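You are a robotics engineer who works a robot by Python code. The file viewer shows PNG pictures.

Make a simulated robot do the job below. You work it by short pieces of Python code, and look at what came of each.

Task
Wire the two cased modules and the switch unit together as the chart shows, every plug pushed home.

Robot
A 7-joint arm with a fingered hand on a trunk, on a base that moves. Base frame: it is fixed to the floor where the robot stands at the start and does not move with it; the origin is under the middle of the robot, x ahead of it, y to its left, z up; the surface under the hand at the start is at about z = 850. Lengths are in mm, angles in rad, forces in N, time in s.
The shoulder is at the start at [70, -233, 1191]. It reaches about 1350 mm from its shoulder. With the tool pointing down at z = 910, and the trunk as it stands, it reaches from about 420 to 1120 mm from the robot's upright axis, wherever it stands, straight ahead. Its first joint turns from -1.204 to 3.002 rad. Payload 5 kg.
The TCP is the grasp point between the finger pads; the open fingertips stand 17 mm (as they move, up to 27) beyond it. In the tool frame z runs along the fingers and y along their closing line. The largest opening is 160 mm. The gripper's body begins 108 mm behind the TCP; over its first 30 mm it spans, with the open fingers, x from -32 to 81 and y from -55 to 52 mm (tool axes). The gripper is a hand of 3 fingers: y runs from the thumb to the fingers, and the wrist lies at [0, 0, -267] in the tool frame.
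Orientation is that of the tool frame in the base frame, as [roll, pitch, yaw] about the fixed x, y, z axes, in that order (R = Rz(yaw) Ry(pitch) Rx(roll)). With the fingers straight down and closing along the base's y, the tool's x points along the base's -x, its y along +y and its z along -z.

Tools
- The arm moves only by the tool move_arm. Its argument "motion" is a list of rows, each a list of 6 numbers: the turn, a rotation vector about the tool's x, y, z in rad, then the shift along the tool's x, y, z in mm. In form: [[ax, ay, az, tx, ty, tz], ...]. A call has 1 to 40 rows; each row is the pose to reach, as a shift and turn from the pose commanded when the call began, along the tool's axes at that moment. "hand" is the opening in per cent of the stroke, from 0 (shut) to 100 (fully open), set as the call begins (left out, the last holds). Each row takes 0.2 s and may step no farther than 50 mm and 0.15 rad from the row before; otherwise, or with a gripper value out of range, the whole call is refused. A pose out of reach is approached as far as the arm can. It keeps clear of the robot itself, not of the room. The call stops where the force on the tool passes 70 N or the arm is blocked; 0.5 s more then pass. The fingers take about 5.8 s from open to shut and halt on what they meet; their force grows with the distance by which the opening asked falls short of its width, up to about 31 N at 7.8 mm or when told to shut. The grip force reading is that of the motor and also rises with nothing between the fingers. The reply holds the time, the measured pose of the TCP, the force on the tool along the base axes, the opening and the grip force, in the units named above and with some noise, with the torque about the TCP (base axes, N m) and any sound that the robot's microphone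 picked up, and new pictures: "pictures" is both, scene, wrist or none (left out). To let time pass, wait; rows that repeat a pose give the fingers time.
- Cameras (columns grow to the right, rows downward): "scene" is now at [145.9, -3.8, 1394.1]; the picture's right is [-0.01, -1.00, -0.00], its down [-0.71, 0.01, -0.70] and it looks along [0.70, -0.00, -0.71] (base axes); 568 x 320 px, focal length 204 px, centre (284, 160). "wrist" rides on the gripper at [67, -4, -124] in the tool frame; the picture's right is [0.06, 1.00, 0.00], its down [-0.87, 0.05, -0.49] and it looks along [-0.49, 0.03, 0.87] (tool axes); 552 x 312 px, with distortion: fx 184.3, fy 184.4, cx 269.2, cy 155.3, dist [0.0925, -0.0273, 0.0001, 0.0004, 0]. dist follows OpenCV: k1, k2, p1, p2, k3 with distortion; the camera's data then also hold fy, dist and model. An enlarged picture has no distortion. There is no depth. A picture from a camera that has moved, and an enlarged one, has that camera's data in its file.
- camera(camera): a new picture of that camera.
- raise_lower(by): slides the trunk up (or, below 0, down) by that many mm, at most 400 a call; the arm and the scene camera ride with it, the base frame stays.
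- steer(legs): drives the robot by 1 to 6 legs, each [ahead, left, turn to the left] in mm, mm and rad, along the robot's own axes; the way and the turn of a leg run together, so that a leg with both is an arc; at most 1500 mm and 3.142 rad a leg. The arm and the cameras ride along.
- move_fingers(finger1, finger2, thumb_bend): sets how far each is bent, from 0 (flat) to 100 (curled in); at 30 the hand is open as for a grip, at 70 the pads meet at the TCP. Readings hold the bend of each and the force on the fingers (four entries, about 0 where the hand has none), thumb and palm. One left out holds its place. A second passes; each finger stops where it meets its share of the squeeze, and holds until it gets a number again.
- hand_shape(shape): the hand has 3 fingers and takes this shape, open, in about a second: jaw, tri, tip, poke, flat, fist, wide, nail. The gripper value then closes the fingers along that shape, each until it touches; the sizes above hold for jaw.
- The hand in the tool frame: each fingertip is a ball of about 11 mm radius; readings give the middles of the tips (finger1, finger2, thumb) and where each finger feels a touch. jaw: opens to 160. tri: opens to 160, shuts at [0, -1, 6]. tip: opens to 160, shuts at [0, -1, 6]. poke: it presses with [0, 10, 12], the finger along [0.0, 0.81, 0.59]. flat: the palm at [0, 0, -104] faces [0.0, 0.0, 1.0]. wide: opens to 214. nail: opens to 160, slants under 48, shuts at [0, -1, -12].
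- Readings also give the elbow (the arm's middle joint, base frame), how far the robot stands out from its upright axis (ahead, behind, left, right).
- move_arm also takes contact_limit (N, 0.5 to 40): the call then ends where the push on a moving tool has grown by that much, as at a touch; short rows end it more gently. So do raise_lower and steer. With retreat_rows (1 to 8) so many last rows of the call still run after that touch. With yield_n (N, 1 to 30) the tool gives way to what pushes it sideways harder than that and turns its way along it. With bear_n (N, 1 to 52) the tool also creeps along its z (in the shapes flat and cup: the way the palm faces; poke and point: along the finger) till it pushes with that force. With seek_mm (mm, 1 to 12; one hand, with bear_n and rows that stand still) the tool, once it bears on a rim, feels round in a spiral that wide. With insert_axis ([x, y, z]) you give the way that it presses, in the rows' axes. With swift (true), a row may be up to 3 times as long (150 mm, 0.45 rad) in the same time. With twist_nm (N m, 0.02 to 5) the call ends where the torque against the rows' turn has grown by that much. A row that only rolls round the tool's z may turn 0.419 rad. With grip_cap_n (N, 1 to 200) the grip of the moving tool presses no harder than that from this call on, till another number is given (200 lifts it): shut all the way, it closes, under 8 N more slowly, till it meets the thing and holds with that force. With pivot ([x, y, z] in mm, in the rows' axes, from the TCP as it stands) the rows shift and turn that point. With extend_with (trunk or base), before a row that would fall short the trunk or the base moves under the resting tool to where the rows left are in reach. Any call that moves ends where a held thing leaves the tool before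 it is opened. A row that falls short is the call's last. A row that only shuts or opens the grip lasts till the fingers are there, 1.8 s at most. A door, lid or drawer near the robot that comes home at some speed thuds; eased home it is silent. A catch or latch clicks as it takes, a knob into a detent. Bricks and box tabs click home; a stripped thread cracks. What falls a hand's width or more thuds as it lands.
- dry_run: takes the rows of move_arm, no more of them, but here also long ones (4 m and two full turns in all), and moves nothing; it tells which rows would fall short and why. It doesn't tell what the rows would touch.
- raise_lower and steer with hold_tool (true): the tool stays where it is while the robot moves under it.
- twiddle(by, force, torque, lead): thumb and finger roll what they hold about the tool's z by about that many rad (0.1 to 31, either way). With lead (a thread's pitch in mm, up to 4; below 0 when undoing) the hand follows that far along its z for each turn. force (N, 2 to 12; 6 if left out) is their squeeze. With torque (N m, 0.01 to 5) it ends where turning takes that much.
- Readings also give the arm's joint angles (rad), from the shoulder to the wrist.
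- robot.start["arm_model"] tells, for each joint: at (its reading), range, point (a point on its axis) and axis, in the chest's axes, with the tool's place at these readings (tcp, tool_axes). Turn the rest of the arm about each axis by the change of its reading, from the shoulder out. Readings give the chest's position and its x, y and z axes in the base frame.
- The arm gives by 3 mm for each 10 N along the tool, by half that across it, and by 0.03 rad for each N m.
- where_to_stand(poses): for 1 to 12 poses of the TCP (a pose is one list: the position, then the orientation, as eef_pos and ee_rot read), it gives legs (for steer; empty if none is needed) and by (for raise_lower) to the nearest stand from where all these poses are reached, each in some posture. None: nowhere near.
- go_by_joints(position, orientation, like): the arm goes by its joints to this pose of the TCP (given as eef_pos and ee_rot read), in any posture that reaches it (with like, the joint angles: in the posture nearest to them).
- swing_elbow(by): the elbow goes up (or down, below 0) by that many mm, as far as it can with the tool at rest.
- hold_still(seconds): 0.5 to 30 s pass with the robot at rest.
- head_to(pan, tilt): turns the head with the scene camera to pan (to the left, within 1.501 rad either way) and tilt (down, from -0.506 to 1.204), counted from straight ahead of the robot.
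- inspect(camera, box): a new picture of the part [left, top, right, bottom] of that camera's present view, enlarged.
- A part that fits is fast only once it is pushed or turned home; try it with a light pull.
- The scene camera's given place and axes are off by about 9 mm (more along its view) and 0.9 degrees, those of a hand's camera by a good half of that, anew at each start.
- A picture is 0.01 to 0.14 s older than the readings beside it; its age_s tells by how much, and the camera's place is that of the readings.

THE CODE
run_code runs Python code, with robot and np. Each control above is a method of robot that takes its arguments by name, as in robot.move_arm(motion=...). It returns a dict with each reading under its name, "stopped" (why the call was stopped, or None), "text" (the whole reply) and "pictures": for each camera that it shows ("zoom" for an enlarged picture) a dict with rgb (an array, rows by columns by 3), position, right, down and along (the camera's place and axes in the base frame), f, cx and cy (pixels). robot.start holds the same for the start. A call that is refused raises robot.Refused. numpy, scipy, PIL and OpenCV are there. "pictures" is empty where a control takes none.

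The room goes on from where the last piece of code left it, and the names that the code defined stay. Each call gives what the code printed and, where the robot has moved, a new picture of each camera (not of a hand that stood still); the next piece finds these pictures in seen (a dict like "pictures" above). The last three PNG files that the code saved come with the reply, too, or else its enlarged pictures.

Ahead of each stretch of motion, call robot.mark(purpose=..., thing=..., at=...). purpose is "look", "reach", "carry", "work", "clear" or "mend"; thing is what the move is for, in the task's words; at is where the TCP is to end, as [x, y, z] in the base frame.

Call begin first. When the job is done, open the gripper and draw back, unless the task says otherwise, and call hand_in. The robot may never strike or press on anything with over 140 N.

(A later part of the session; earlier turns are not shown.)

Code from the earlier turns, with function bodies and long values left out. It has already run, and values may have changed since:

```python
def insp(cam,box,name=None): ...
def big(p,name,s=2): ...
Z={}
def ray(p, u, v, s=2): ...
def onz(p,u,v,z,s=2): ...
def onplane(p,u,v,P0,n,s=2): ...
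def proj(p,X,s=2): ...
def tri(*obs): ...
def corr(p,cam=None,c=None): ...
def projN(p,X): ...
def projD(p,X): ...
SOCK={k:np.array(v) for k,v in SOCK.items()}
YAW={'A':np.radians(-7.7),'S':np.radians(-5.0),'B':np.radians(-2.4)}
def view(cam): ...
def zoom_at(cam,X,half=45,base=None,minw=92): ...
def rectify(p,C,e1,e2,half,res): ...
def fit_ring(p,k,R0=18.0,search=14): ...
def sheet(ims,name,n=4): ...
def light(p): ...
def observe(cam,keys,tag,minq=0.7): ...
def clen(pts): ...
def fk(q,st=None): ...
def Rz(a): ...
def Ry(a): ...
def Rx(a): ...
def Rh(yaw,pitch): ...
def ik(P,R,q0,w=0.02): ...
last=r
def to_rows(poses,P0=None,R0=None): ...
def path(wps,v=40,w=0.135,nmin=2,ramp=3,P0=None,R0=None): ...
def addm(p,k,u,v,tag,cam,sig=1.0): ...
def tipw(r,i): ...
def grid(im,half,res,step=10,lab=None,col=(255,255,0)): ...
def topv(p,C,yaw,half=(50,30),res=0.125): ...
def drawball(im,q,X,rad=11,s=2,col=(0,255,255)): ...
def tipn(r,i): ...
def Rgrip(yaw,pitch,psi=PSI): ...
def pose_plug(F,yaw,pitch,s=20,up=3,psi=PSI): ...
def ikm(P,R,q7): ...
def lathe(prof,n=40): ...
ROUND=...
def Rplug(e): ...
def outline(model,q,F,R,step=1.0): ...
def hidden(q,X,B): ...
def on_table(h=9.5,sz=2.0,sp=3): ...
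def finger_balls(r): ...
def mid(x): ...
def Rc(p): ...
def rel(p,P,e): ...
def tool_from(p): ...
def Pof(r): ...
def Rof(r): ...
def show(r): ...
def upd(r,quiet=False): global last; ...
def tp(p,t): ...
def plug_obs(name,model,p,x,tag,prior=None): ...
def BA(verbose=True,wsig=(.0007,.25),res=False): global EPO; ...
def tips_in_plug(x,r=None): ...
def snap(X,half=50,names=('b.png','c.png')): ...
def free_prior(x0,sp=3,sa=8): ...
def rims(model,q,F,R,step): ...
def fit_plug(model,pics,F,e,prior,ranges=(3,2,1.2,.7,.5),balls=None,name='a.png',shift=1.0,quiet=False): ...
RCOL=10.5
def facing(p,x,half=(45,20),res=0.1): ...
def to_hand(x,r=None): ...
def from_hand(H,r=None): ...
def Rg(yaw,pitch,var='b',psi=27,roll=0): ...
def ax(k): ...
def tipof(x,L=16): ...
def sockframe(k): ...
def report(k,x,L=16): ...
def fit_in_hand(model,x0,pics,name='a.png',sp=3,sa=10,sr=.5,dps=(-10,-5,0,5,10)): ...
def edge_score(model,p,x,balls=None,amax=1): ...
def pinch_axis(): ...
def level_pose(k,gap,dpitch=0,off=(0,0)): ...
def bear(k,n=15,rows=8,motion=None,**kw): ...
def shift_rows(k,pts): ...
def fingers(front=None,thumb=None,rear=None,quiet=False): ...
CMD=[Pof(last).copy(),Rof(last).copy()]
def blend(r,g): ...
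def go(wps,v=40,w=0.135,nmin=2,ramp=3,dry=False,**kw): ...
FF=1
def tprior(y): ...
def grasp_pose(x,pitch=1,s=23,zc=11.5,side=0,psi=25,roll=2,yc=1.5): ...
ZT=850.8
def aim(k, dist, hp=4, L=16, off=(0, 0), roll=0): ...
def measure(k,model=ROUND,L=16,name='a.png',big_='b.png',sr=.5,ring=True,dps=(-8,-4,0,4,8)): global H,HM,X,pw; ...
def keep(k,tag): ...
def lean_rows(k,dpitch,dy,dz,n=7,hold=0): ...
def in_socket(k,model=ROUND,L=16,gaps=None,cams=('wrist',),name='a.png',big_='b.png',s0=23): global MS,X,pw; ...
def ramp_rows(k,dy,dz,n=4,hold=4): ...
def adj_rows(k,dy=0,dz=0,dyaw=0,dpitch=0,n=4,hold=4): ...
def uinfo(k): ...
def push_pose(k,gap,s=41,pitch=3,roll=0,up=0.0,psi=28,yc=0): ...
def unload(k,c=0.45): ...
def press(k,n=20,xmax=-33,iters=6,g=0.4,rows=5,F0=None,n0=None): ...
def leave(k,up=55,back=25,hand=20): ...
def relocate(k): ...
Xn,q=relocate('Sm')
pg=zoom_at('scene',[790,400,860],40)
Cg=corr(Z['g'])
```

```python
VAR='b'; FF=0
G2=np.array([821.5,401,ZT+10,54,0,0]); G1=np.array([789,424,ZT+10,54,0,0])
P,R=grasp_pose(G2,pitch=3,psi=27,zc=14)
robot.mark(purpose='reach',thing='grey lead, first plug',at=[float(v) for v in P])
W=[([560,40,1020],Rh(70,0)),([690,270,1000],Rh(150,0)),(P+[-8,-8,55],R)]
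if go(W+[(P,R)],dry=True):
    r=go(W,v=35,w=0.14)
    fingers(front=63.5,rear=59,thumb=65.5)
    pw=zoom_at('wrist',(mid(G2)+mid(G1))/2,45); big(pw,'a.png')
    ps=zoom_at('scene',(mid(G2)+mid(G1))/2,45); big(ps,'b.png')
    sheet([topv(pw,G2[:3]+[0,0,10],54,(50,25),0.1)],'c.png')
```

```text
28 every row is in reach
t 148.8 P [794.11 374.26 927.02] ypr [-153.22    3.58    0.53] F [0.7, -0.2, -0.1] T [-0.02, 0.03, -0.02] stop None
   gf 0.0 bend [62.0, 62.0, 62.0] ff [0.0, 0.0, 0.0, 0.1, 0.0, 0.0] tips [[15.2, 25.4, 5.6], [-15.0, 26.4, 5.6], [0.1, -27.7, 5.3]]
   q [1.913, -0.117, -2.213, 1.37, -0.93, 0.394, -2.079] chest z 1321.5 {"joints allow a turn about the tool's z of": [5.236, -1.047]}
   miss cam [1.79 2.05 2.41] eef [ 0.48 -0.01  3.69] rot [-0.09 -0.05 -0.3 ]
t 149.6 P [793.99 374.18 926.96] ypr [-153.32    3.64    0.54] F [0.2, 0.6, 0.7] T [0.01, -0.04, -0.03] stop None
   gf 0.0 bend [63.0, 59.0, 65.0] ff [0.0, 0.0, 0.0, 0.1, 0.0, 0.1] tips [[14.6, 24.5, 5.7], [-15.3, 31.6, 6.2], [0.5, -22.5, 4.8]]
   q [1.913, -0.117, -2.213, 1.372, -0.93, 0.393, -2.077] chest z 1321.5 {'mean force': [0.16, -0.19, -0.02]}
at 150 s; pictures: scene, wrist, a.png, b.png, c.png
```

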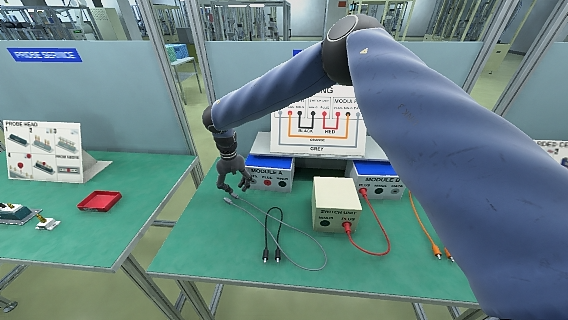

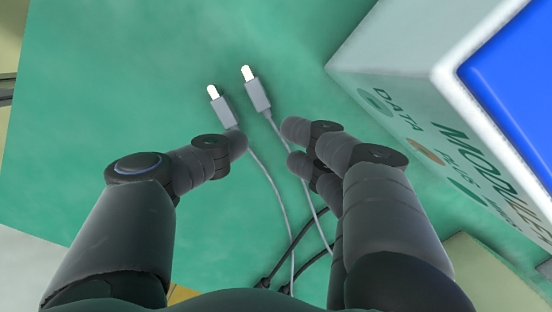

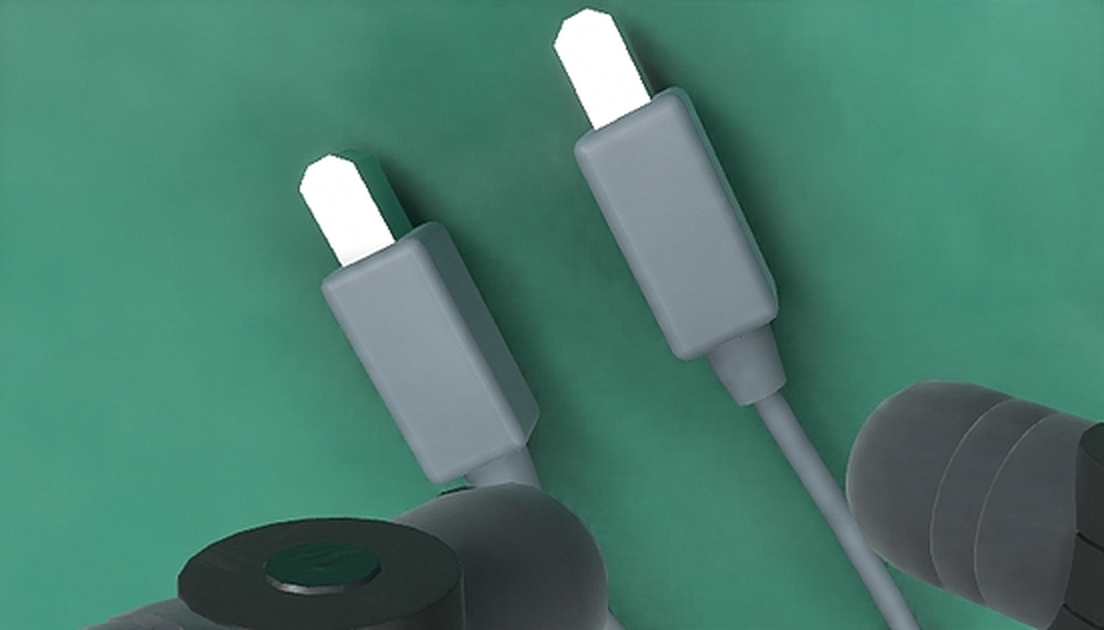

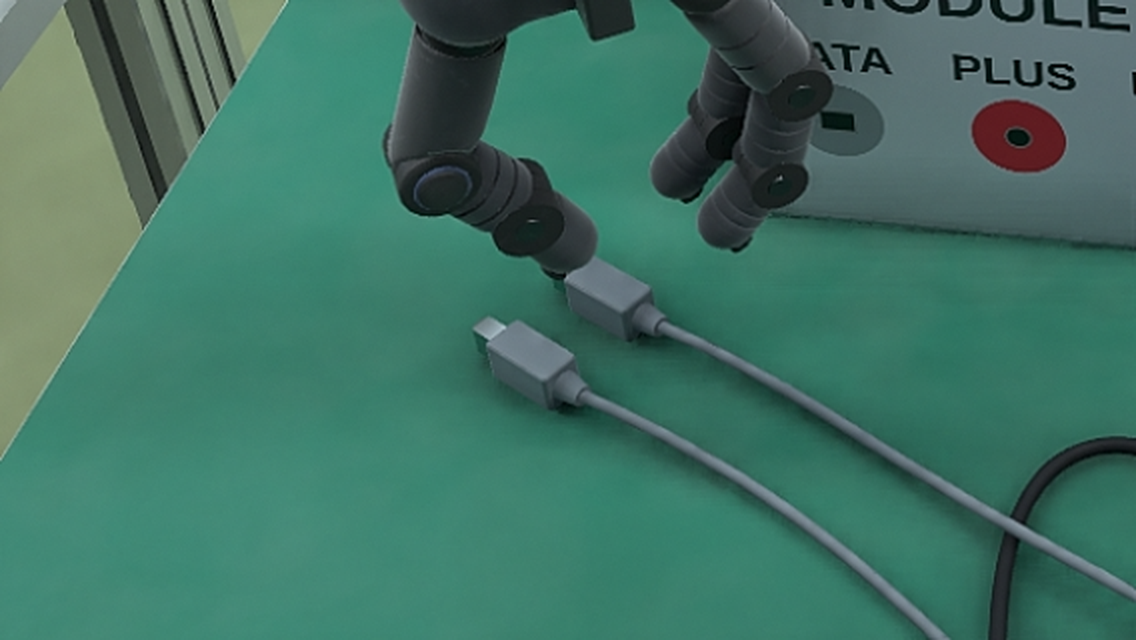

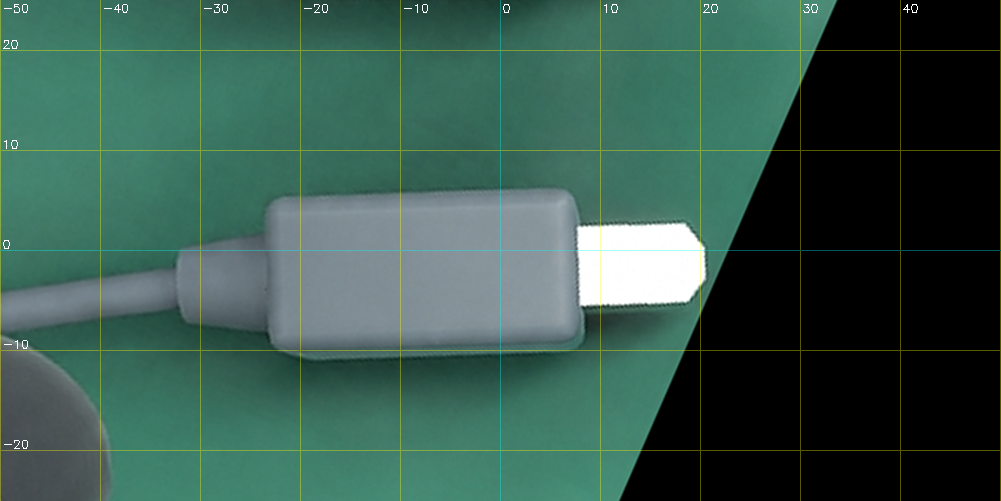

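```python
def rbox(a0,a1,w,h,r=1.5):
    d=np.array([[i,j,k] for i in(0,1) for j in(0,1) for k in(0,1) if i+j+k],float); d/=np.linalg.norm(d,axis=1)[:,None]
    c=np.array([(a1-a0)/2-r,w/2-r,h/2-r]); return np.array([np.array([(a0+a1)/2,0,0])+(c+r*v)*[i,j,k] for v in d for i in(-1,1) for j in(-1,1) for k in(-1,1)])
def tongue(L,w,h,c=2): return np.array([[a,j*(w/2-q),k*(h/2-q)] for a,q in((0,0),(L-c,0),(L,c)) for j in(-1,1) for k in(-1,1)],float)
def datam(w,h,tw,th,L=32,T=14): return [tongue(T,tw,th),rbox(-L,0,w,h),lathe([(-L,5.1),(-L-9.5,3.7)])]
for h in (17,19,20,22):
  for w in (15.5,16):
    M=datam(w,h,8,12); pr=lambda y:np.array([(y[2]-ZT-h/2)/3,y[4]/2,y[5]/1])
    print(w,h,end=' '); x=fit_plug(M,[pw,ps,Z['g']],[795,429,ZT+h/2],[56,0,0],pr,ranges=(4,3,2,1.2,.7,.5),balls=finger_balls(last),name=None,shift=3)
M=datam(16,20,8,12); x=fit_plug(M,[pw,ps,Z['g']],x[:3],x[3:],lambda y:np.array([(y[2]-ZT-10)/3,y[4]/2,y[5]/1]),ranges=(4,3,2,1.2,.7,.5),balls=finger_balls(last),shift=3)
V=observe('wrist',['Ad'],'w13',minq=2)
```

```text
15.5 17 plug F [794.33 427.78 860.12] ypr [54.25 -0.41 -0.13] sd [0.3  0.13 0.94 0.2  0.41 0.61] shift [0.28 0.85 0.43 1.  ] cost 15.3
16 17 plug F [794.01 427.89 858.97] ypr [54.16 -0.11  0.37] sd [0.28 0.12 0.87 0.2  0.4  0.52] shift [ 0.19 -0.26 -0.03  0.02] cost 10.2
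15.5 19 plug F [793.83 427.91 858.33] ypr [54.21  0.2  -0.39] sd [0.27 0.12 0.84 0.18 0.4  0.44] shift [ 0.34 -0.71  0.22 -0.33] cost 8.5
16 19 plug F [792.49 427.95 854.56] ypr [54.15  0.45 -1.07] sd [0.23 0.12 0.75 0.19 0.42 0.47] shift [ 0.   -4.37 -0.88 -4.19] cost 18.0
15.5 20 plug F [792.66 427.81 855.34] ypr [54.23  0.63 -1.27] sd [0.23 0.13 0.77 0.19 0.42 0.43] shift [ 0.05 -3.65 -0.64 -3.45] cost 16.2
16 20 plug F [792.55 427.96 854.65] ypr [54.08  1.12 -0.25] sd [0.25 0.13 0.82 0.21 0.47 0.55] shift [-0.01 -4.08 -0.94 -3.95] cost 22.1
15.5 22 plug F [792.84 427.71 856.06] ypr [54.02  2.29  0.49] sd [0.25 0.15 0.89 0.21 0.5  0.53] shift [ 0.03 -2.47 -0.53 -2.52] cost 17.0
16 22 plug F [792.85 427.8  855.37] ypr [53.93  3.02  0.28] sd [0.27 0.17 0.95 0.22 0.51 0.58] shift [-0.07 -2.91 -0.79 -2.94] cost 17.8
plug F [792.53 427.97 854.59] ypr [54.09  1.09 -0.24] sd [0.24 0.13 0.8  0.21 0.47 0.55] shift [ 0.01 -4.12 -0.94 -4.01] cost 22.2
at 150 s; pictures: a.png
```

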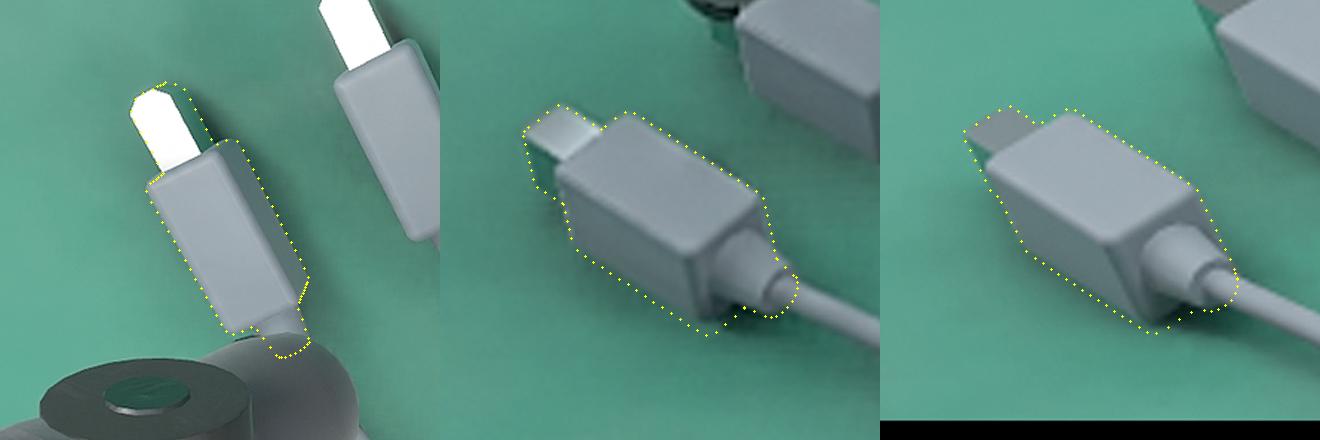

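```python
for h,w,L,T in [(18,15.6,32,13),(18,16,32,13),(17.5,15.6,31.5,13),(18,15.6,31.5,13),(18.5,15.6,32,13),(18,15.6,32,14)]:
    M=datam(w,h,8,12,L,T); print(h,w,L,T,end=' '); x=fit_plug(M,[pw,ps,Z['g']],[794,428,859.5],[54,0,0],lambda y:np.array([(y[2]-ZT-h/2)/2,y[4]/2,y[5]/1]),ranges=(2,1.2,.7,.5),balls=finger_balls(last),name=None,shift=2)
DUP=datam(15.7,18.2,8,12,32,13); DFL=datam(18.2,15.7,12,8,32,13)
dpr=lambda h:(lambda y:np.array([(y[2]-ZT-h/2)/.7,y[4]/2,y[5]/1.5]))
G1=fit_plug(DUP,[pw,ps],x[:3],x[3:],dpr(18.2),balls=finger_balls(last),name=None)
G2=fit_plug(DUP,[pw,ps],[827,405,860],[55,0,0],dpr(18.2),ranges=(4,3,2,1.2,.7,.5),balls=finger_balls(last))
P,R=grasp_pose(G2,pitch=3,psi=27,zc=12.5,s=21,roll=0,yc=0)
kn=P+R@np.array([15,58,-50]); print('knuckle clearance',(SOCK['Ad']-kn)@ax('Ad')-14)
r=go([(P+[0,0,24],R),(P+[0,0,8],R),(P,R)],v=5,ramp=4,contact_limit=2.5)
print(tips_in_plug(G2),[tipw(r,i)[2] for i in range(3)])
pw,ps=snap(mid(G2),names=('b.png',None))
```

```text
18 15.6 32 13 plug F [794.07 427.84 859.38] ypr [54.36  0.13  0.29] sd [0.2  0.12 0.71 0.19 0.42 0.47] shift [-0.12 -0.13 -0.07  0.31] cost 9.0
18 16 32 13 plug F [793.78 427.99 858.18] ypr [54.25  0.25 -0.1 ] sd [0.2  0.11 0.65 0.18 0.42 0.46] shift [-0.1  -1.2  -0.29 -0.84] cost 7.9
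17.5 15.6 31.5 13 plug F [794.37 427.59 860.8 ] ypr [54.47  0.37  0.55] sd [0.2  0.12 0.68 0.2  0.43 0.51] shift [-0.09  1.14  0.16  1.59] cost 12.0
18 15.6 31.5 13 plug F [794.3  427.62 860.49] ypr [54.46  0.3   0.38] sd [0.2  0.11 0.67 0.19 0.42 0.47] shift [-0.1   0.87  0.17  1.38] cost 8.5
18.5 15.6 32 13 plug F [793.97 427.89 858.91] ypr [54.32  0.23 -0.08] sd [0.2  0.12 0.68 0.18 0.44 0.44] shift [-0.12 -0.54  0.11  0.08] cost 7.7
18 15.6 32 14 plug F [794.11 427.84 859.34] ypr [54.25 -0.19  0.21] sd [0.24 0.12 0.77 0.19 0.41 0.48] shift [0.23 0.14 0.08 0.43] cost 9.4
plug F [794.09 427.83 859.41] ypr [54.3   0.17 -0.01] sd [0.16 0.11 0.51 0.24 0.55 0.6 ] shift [-0.14 -0.12] cost 5.7
plug F [826.83 406.5  859.72] ypr [55.97 -0.04 -0.58] sd [0.1  0.1  0.56 0.23 0.69 0.52] shift [-0.13 -0.08] cost 6.4
knuckle clearance 7.777947316831831
t 153.8 P [807.94 385.75 871.32] ypr [-151.06    3.     -1.52] F [0.1, 0.9, 3.0] T [-0.1, 0.01, -0.04] stop stopped in row 17: the force on the tool changed by as much as was asked; the commanded pose now lies on the row's line, as far along as the tool got
   gf 0.9 bend [63.0, 59.0, 65.0] ff [0.0, 3.2, 0.0, 0.0, 0.0, 0.1] tips [[14.6, 24.5, 5.7], [-14.3, 32.2, 6.5], [-1.0, -21.9, 4.1]]
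   q [1.799, -0.133, -2.203, 1.253, -0.941, 0.38, -2.192] chest z 1321.9 {'touch': [None, [-20.8, 30.2, 18.5], None], "joints allow a turn about the tool's z of": [5.411, -1.047], 'stopped in row 17': "the force on the tool changed by as much as was asked; the commanded pose now lies on the row's line, as far along as the tool got"}
   miss cam [-0.43  0.52  3.08] eef [0.53 1.36 2.66] rot [ 0.3  -0.21  0.01]
[[-25.54 -24.41   6.01]
 [-54.69 -18.16   3.47]
 [-18.5   24.02   8.02]] [np.float64(865.7444570761277), np.float64(863.2275090995229), np.float64(867.753648110798)]
at 154 s; pictures: scene, wrist, a.png, b.png
```

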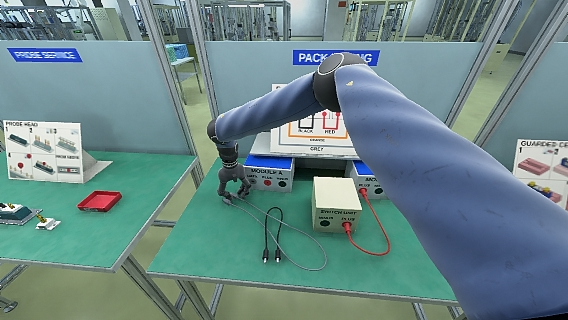

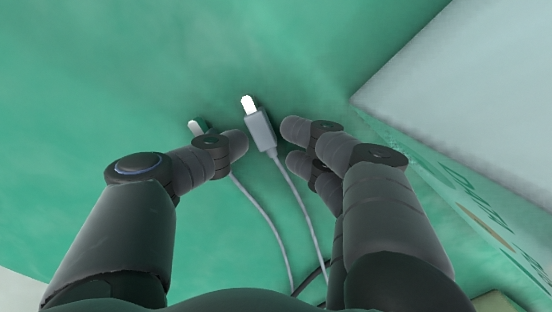

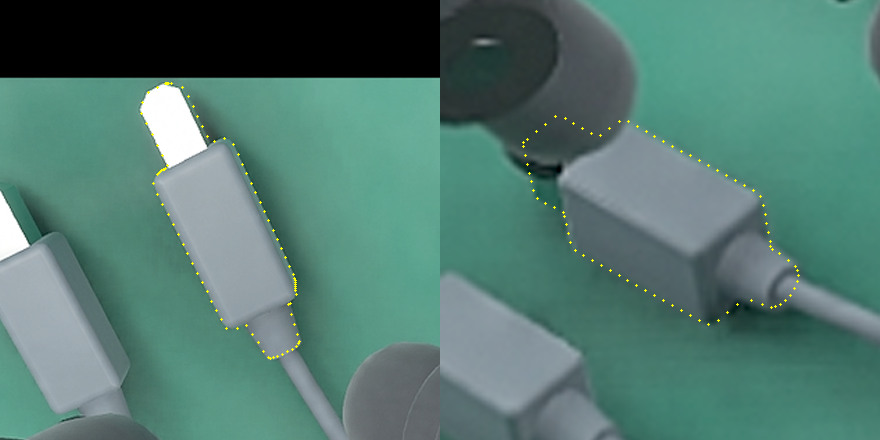

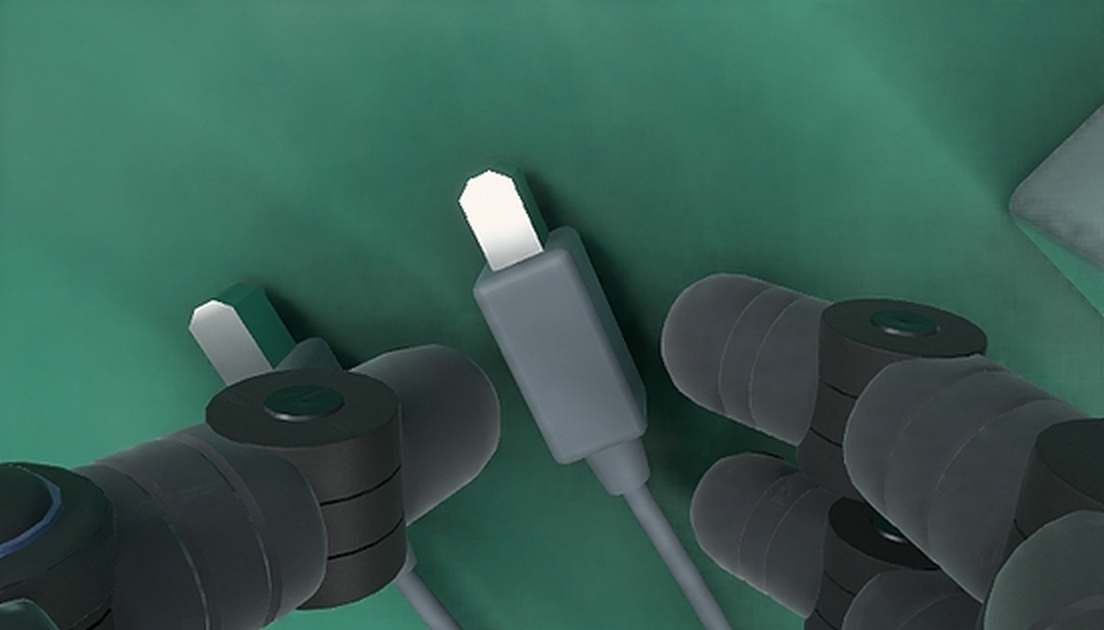

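```python
ZT=850.3
P,R=grasp_pose(G2,pitch=-1,psi=27,zc=13.3,s=21,roll=2.5,yc=0)
r=go([(P,R)],v=2,w=0.03,ramp=1,contact_limit=4)
print(tips_in_plug(G2),[tipw(r,i)[2] for i in range(3)])
if max(tipw(r,0)[2],tipw(r,2)[2])<866:
    fingers(front=70.5,thumb=69.3)
    pw,ps=snap(mid(G2),names=('b.png',None))
    X=fit_in_hand(DUP,G2,[pw],dps=(0,),sr=6); H=to_hand(X); HM=pinch_axis()[1]; print(tips_in_plug(X))
```

```text
t 155.1 P [809.68 385.51 868.8 ] ypr [-150.84    0.98    1.26] F [-0.2, -0.6, 3.1] T [0.02, 0.09, 0.04] stop stopped in row 4: the force on the tool changed by as much as was asked; the commanded pose now lies on the row's line, as far along as the tool got
   gf 1.2 bend [63.0, 59.0, 66.0] ff [0.1, 0.0, 0.0, 0.0, 2.9, 0.1] tips [[14.6, 24.5, 5.7], [-14.4, 33.6, 6.0], [-0.4, -21.3, 4.6]]
   q [1.789, -0.169, -2.201, 1.203, -1.014, 0.398, -2.225] chest z 1321.7 {'touch': [None, None, [-6.5, -23.5, 18.8]], "joints allow a turn about the tool's z of": [5.411, -1.047], 'stopped in row 4': "the force on the tool changed by as much as was asked; the commanded pose now lies on the row's line, as far along as the tool got"}
   miss cam [ 1.3  -0.16 -0.06] eef [1.02 1.53 1.04] rot [1.6  0.05 0.22]
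[[-24.99 -26.13   4.15]
 [-54.97 -21.17   3.54]
 [-17.71  21.53   4.  ]] [np.float64(863.8881678663117), np.float64(863.2926598761576), np.float64(863.7244455309703)]
t 156.2 P [809.72 386.94 871.4 ] ypr [-150.94    1.11    1.68] F [-0.3, 0.2, 7.8] T [0.03, 0.03, 0.0] stop None
   gf 10.2 bend [67.0, 59.0, 70.0] ff [8.2, 0.0, 0.0, 0.0, 13.0, 0.1] tips [[14.1, 14.9, 9.0], [-14.4, 33.6, 6.0], [0.6, -14.1, 7.5]]
   q [1.792, -0.175, -2.203, 1.203, -1.016, 0.394, -2.222] chest z 1320.8 {'mean force': [-0.52, 0.66, 5.4], 'touch': [[11.3, 9.0, 8.4], None, [0.1, -10.2, 11.8]]}
plug F [826.63 406.12 858.53] ypr [59.57 -0.25 -0.75] sd [0.29 0.15 1.04 0.44 1.76 0.89] shift [] cost 2.0
[[-20.52 -15.43   4.5 ]
 [-54.59 -16.96   7.35]
 [-17.43  16.44   4.9 ]]
at 156 s; pictures: scene, wrist, b.png, a.png
```

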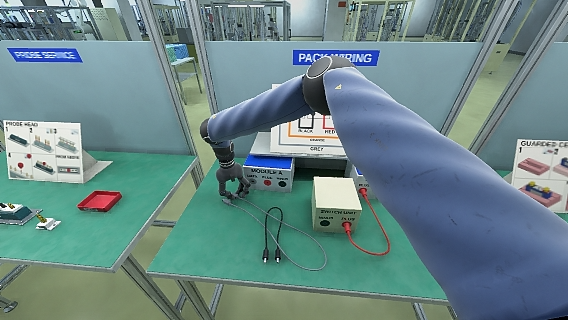

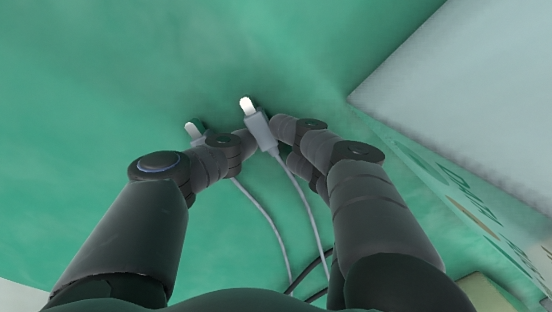

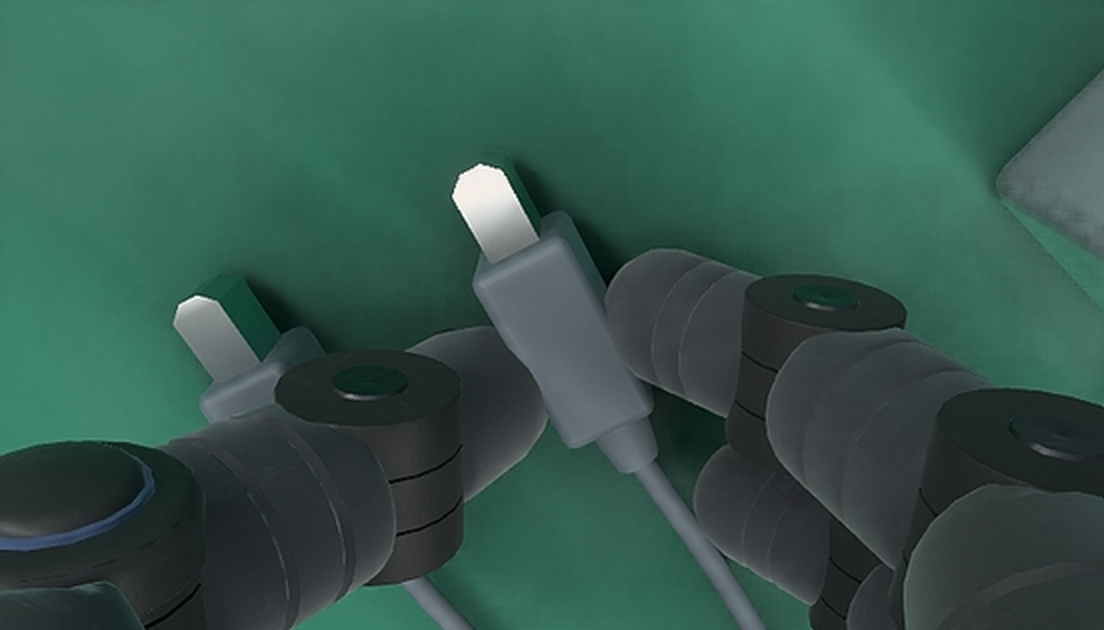

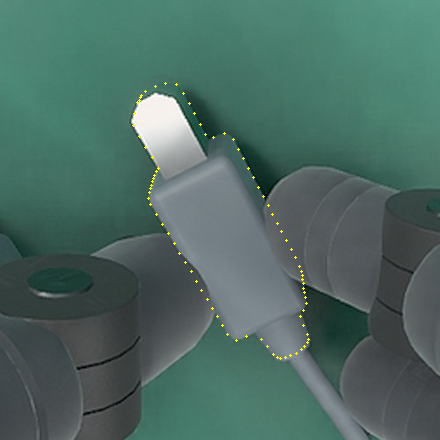

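```python
yb=np.degrees(YAW['B']); CMD[:]=[Pof(last)-[0,0,2],Rof(last).copy()]
robot.mark(purpose='carry',thing='grey lead, first plug, before module B DATA',at=[690,-302,872])
W=[([795,368,930],Rg(56,2,'b',30)),([720,275,1035],Rg(45,5,'b',30)),([595,80,1130],Rg(25,6,'b',30)),([585,-130,1100],Rg(0,6,'b',30)),([665,-285,960],Rg(-8,2,'b',30)),([690,-302,905],Rg(-8,0,'b',30,roll=-2))]
if go(W,dry=True):
    r=go(W,v=34)
    p=insp('scene',[210,160,470,300]); big(p,'c.png')
    x0=from_hand(H); pw,ps=snap(mid(x0),names=('b.png',None))
    X=fit_in_hand(DUP,x0,[pw],sr=6); H=to_hand(X); HM=pinch_axis()[1]; print(tips_in_plug(X))
```

```text
28 every row is in reach
t 163.0 P [ 687.34 -305.2   908.58] ypr [141.88   1.26   1.98] F [0.4, -0.4, -0.1] T [0.03, 0.05, 0.01] stop None
   gf 8.0 bend [67.0, 59.0, 70.0] ff [7.5, 0.0, 0.0, 0.0, 7.7, 0.0] tips [[14.1, 14.9, 9.0], [-14.4, 33.6, 6.0], [-0.1, -14.7, 7.9]]
   q [1.979, 0.97, -2.276, 1.813, -1.201, 0.105, -1.691] chest z 1322.4 {'touch': [[10.5, 8.3, 9.1], None, [5.1, -7.3, 8.6]], "joints allow a turn about the tool's z of": [4.712, -1.222]}
   miss cam [-2.66 -3.2   3.58] eef [-2.7 -2.   5.9] rot [-0.35 -0.05 -0.14]
plug F [ 710.64 -311.25  891.06] ypr [-4.54 -8.27  7.64] sd [0.24 0.27 1.29 0.41 1.65 1.06] shift [] cost 4.9
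[[-21.34 -16.38   6.35]
 [-55.51 -16.06   4.43]
 [-16.8   16.15   6.77]]
at 163 s; pictures: scene, wrist, c.png, b.png, a.png
```

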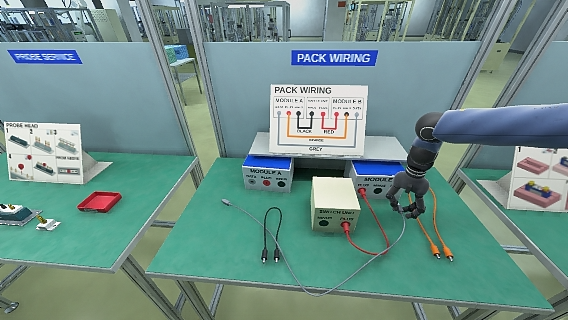

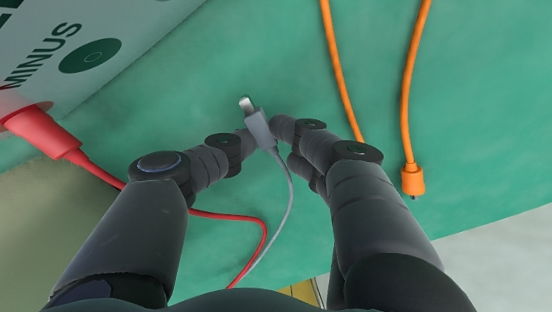

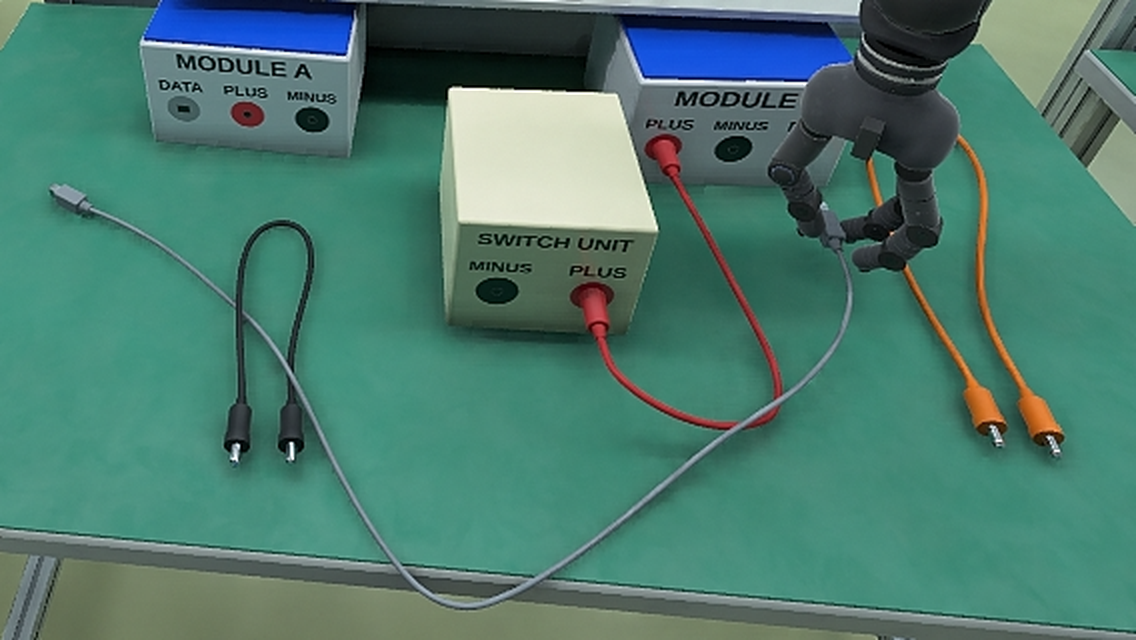

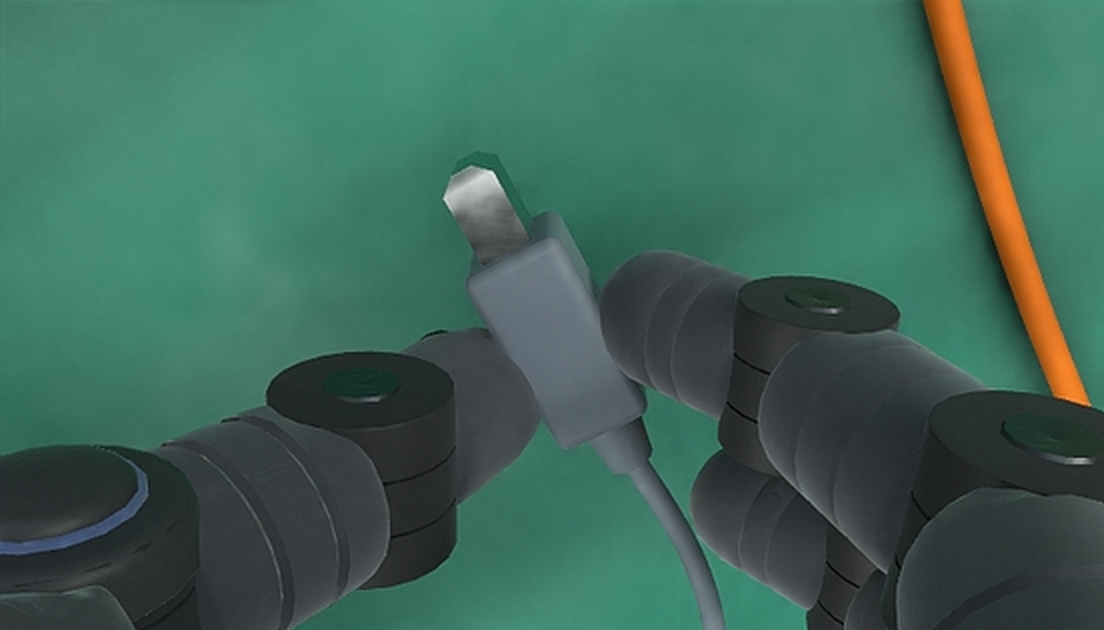

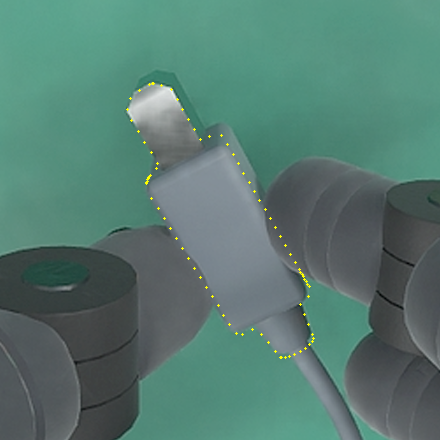

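```python
DIM={id(DUP):(15.7,18.2,8,12),id(DFL):(18.2,15.7,12,8)}
def rims(model,q,F,R,step):
    out=[]; c=R.T@(q['position']-F)
    def add(X,t,part):
        a,b=projN(q,F+np.array([X,X+t*.1])@R.T); d=b-a; out.append(np.r_[X,np.array([d[1],-d[0]])/np.linalg.norm(d),part])
    if model is ROUND:
        for u in np.linspace(0,2*np.pi,60,endpoint=False):
            n=np.array([0,np.cos(u),np.sin(u)]); X=n*RCOL
            if c[0]>0 and (c-X)@n>0: add(X,np.cross([1,0,0],n),1)
    elif id(model) in DIM:
        w,h,tw,th=DIM[id(model)]; ex,ey=np.array([1.,0,0]),np.array([0,1.,0])
        for sg in (-1,1):
            if sg*c[1]>w/2+3:
                for a in np.arange(-30,-1.9,1.): add(np.array([a,sg*(w/2-.45),h/2-.45]),ex,1)
            if sg*c[1]>tw/2+3:
                for a in np.arange(1 if c[0]>0 else 4,11,.7): add(np.array([a,sg*tw/2,th/2]),ex,0)
        for b in np.arange(-w/2+2,w/2-1.9,1.):
            if c[0]>3: add(np.array([-.45,b,h/2-.45]),ey,1)
            if c[0]<-35: add(np.array([-31.55,b,h/2-.45]),ey,1)
    return np.array(out).reshape(-1,6)
x0=np.r_[x0[:3],x0[3:5],0]; X=fit_in_hand(DUP,x0,[pw],sr=3,dps=(0,)); H=to_hand(X); print(tips_in_plug(X))
P=CMD[0].copy(); P[2]=ZT+21; R=CMD[1]
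r=go([(P+[0,0,10],R),(P,R)],v=6,ramp=3,contact_limit=2.5)
print([tipw(r,i)[2] for i in range(3)])
r=upd(robot.move_arm(motion=[[0]*6],hand=22))
x0=from_hand(H); pw,ps=snap(mid(x0),names=('b.png','c.png'))
G2=fit_plug(DUP,[pw,ps],np.r_[x0[:2],ZT+9.1],[x0[3],0,0],dpr(18.2),ranges=(4,3,2,1.2,.7,.5),balls=finger_balls(last)); print(tips_in_plug(G2))
```

```text
plug F [ 711.87 -312.95  894.54] ypr [-6.92 -2.09 -0.11] sd [0.21 0.18 0.84 0.32 0.91 0.72] shift [] cost 3.7
[[-21.14 -15.66   5.11]
 [-55.3  -16.75   6.88]
 [-17.94  17.03   4.99]]
t 165.3 P [ 687.83 -301.82  873.79] ypr [142.03   1.32   1.86] F [1.3, 0.1, -0.7] T [-0.01, 0.03, -0.04] stop None
   gf 7.3 bend [67.0, 59.0, 70.0] ff [7.6, 0.1, 0.0, 0.0, 7.5, 0.0] tips [[14.1, 14.9, 9.0], [-14.4, 33.6, 6.0], [-0.1, -14.7, 7.9]]
   q [1.88, 0.981, -2.21, 1.798, -1.197, 0.051, -1.703] chest z 1322.6 {'touch': [[11.1, 8.3, 9.2], None, [4.7, -7.1, 8.1]], "joints allow a turn about the tool's z of": [4.712, -1.222]}
   miss cam [-0.83  1.54  2.49] eef [-2.46  0.76  1.2 ] rot [-0.12 -0.15  0.08]
[np.float64(865.607713528627), np.float64(868.554289128608), np.float64(865.4207979789605)]
t 167.2 P [ 687.91 -301.78  874.17] ypr [142.03   1.34   1.81] F [-0.1, -0.5, 0.1] T [0.0, 0.03, 0.01] stop None
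   gf 0.1 bend [61.0, 61.0, 61.0] ff [0.1, 0.0, 0.0, 0.0, 0.0, 0.1] tips [[14.5, 28.2, 5.6], [-14.2, 28.9, 7.3], [-0.2, -30.1, 4.7]]
   q [1.88, 0.983, -2.21, 1.798, -1.196, 0.051, -1.703] chest z 1322.6 {'mean force': [0.18, 0.01, -0.13], "joints allow a turn about the tool's z of": [4.712, -1.222]}
plug F [ 712.96 -312.64  860.02] ypr [-15.18   1.31  -0.32] sd [0.14 0.11 0.47 0.19 0.55 0.4 ] shift [0.04 0.18] cost 13.2
[[-24.31 -27.87  10.35]
 [-51.06 -17.47   8.61]
 [-15.29  31.56   8.85]]
at 167 s; pictures: scene, wrist, b.png, c.png, a.png
```

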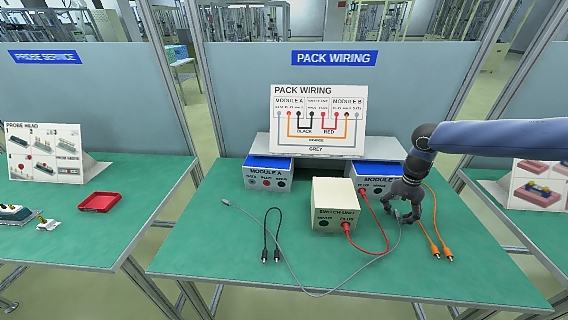

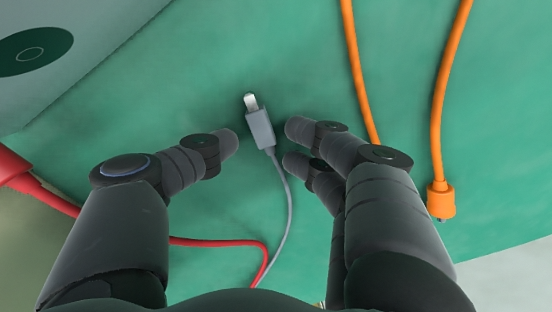

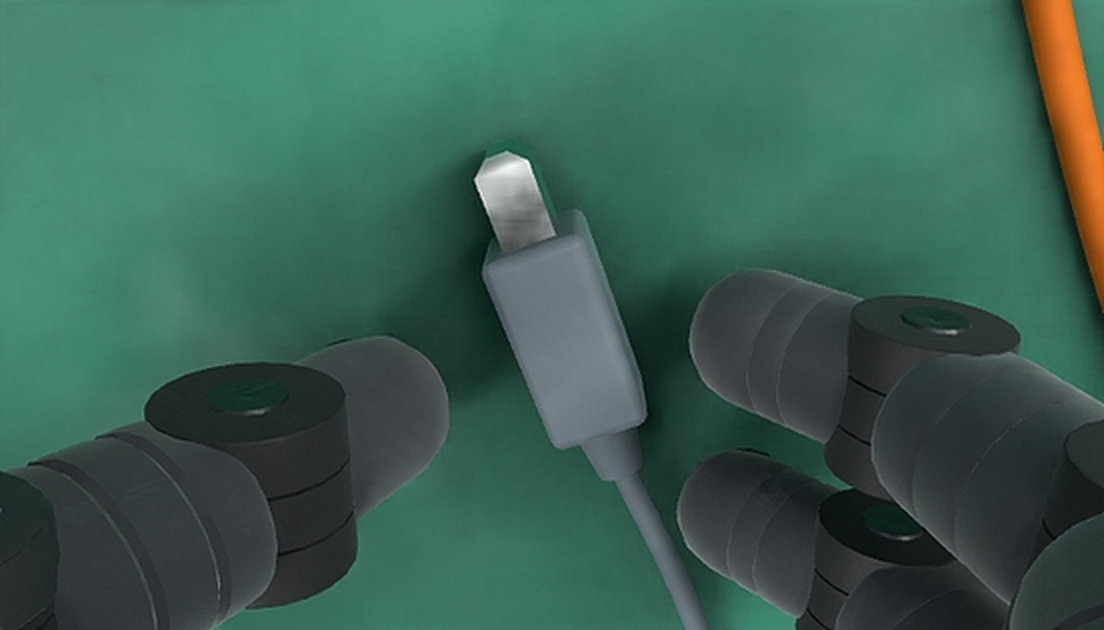

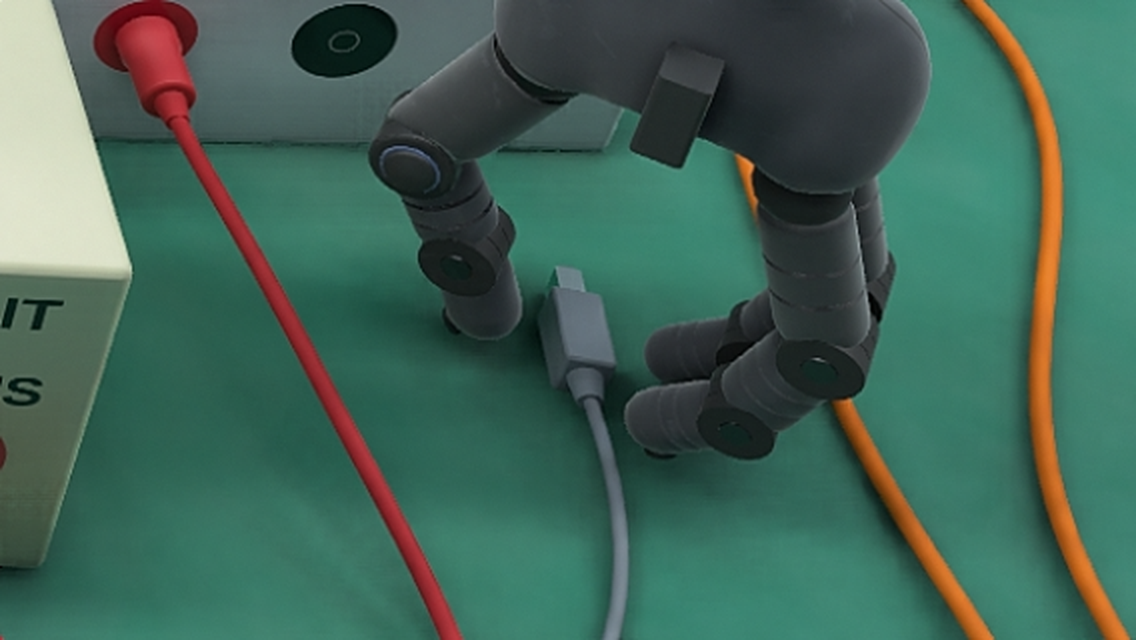

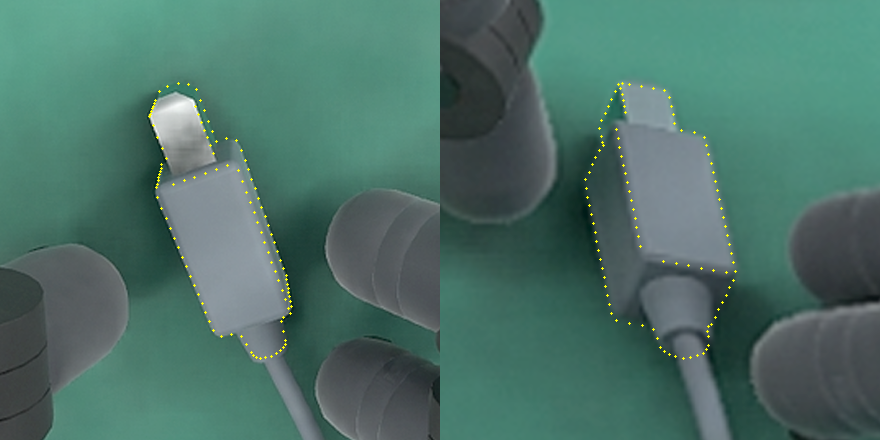

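```python
def thumb_path(x,pts,R=None):
    R=CMD[1] if R is None else R; t=np.array(last['fingertips'][2],float); base=np.r_[x[:2],ZT]
    return [(base+Rz(x[3])@np.array(p,float)-R@t,R) for p in pts]
W=thumb_path(G2,[(-17,23,14.5),(-17,18,14.8),(-17,10,21),(-17,0,28)])
robot.mark(purpose='work',thing='roll grey plug onto its broad side',at=[float(v) for v in W[-1][0]])
r=go(W,v=4,ramp=2)
x0=np.r_[G2[:3]+Rz(G2[3])@[0,-17,-1.2],G2[3],0,0]; pw,ps=snap(mid(x0),names=('b.png','c.png'))
```

```text
t 169.7 P [ 677.48 -331.07  886.29] ypr [141.8    1.32   1.84] F [-1.1, 0.1, -0.2] T [0.0, 0.02, -0.03] stop None
   gf 0.1 bend [61.0, 61.0, 61.0] ff [0.0, 0.1, 0.0, 0.1, 0.0, 0.0] tips [[14.5, 28.2, 5.6], [-15.6, 28.2, 6.9], [-0.2, -30.1, 4.7]]
   q [1.908, 1.033, -2.211, 1.801, -1.225, 0.054, -1.751] chest z 1322.6 {"joints allow a turn about the tool's z of": [4.712, -1.222]}
   miss cam [-0.7   0.75  2.32] eef [-2.07 -0.08  2.22] rot [-0.08 -0.12 -0.17]
at 170 s; pictures: scene, wrist, b.png, c.png
```

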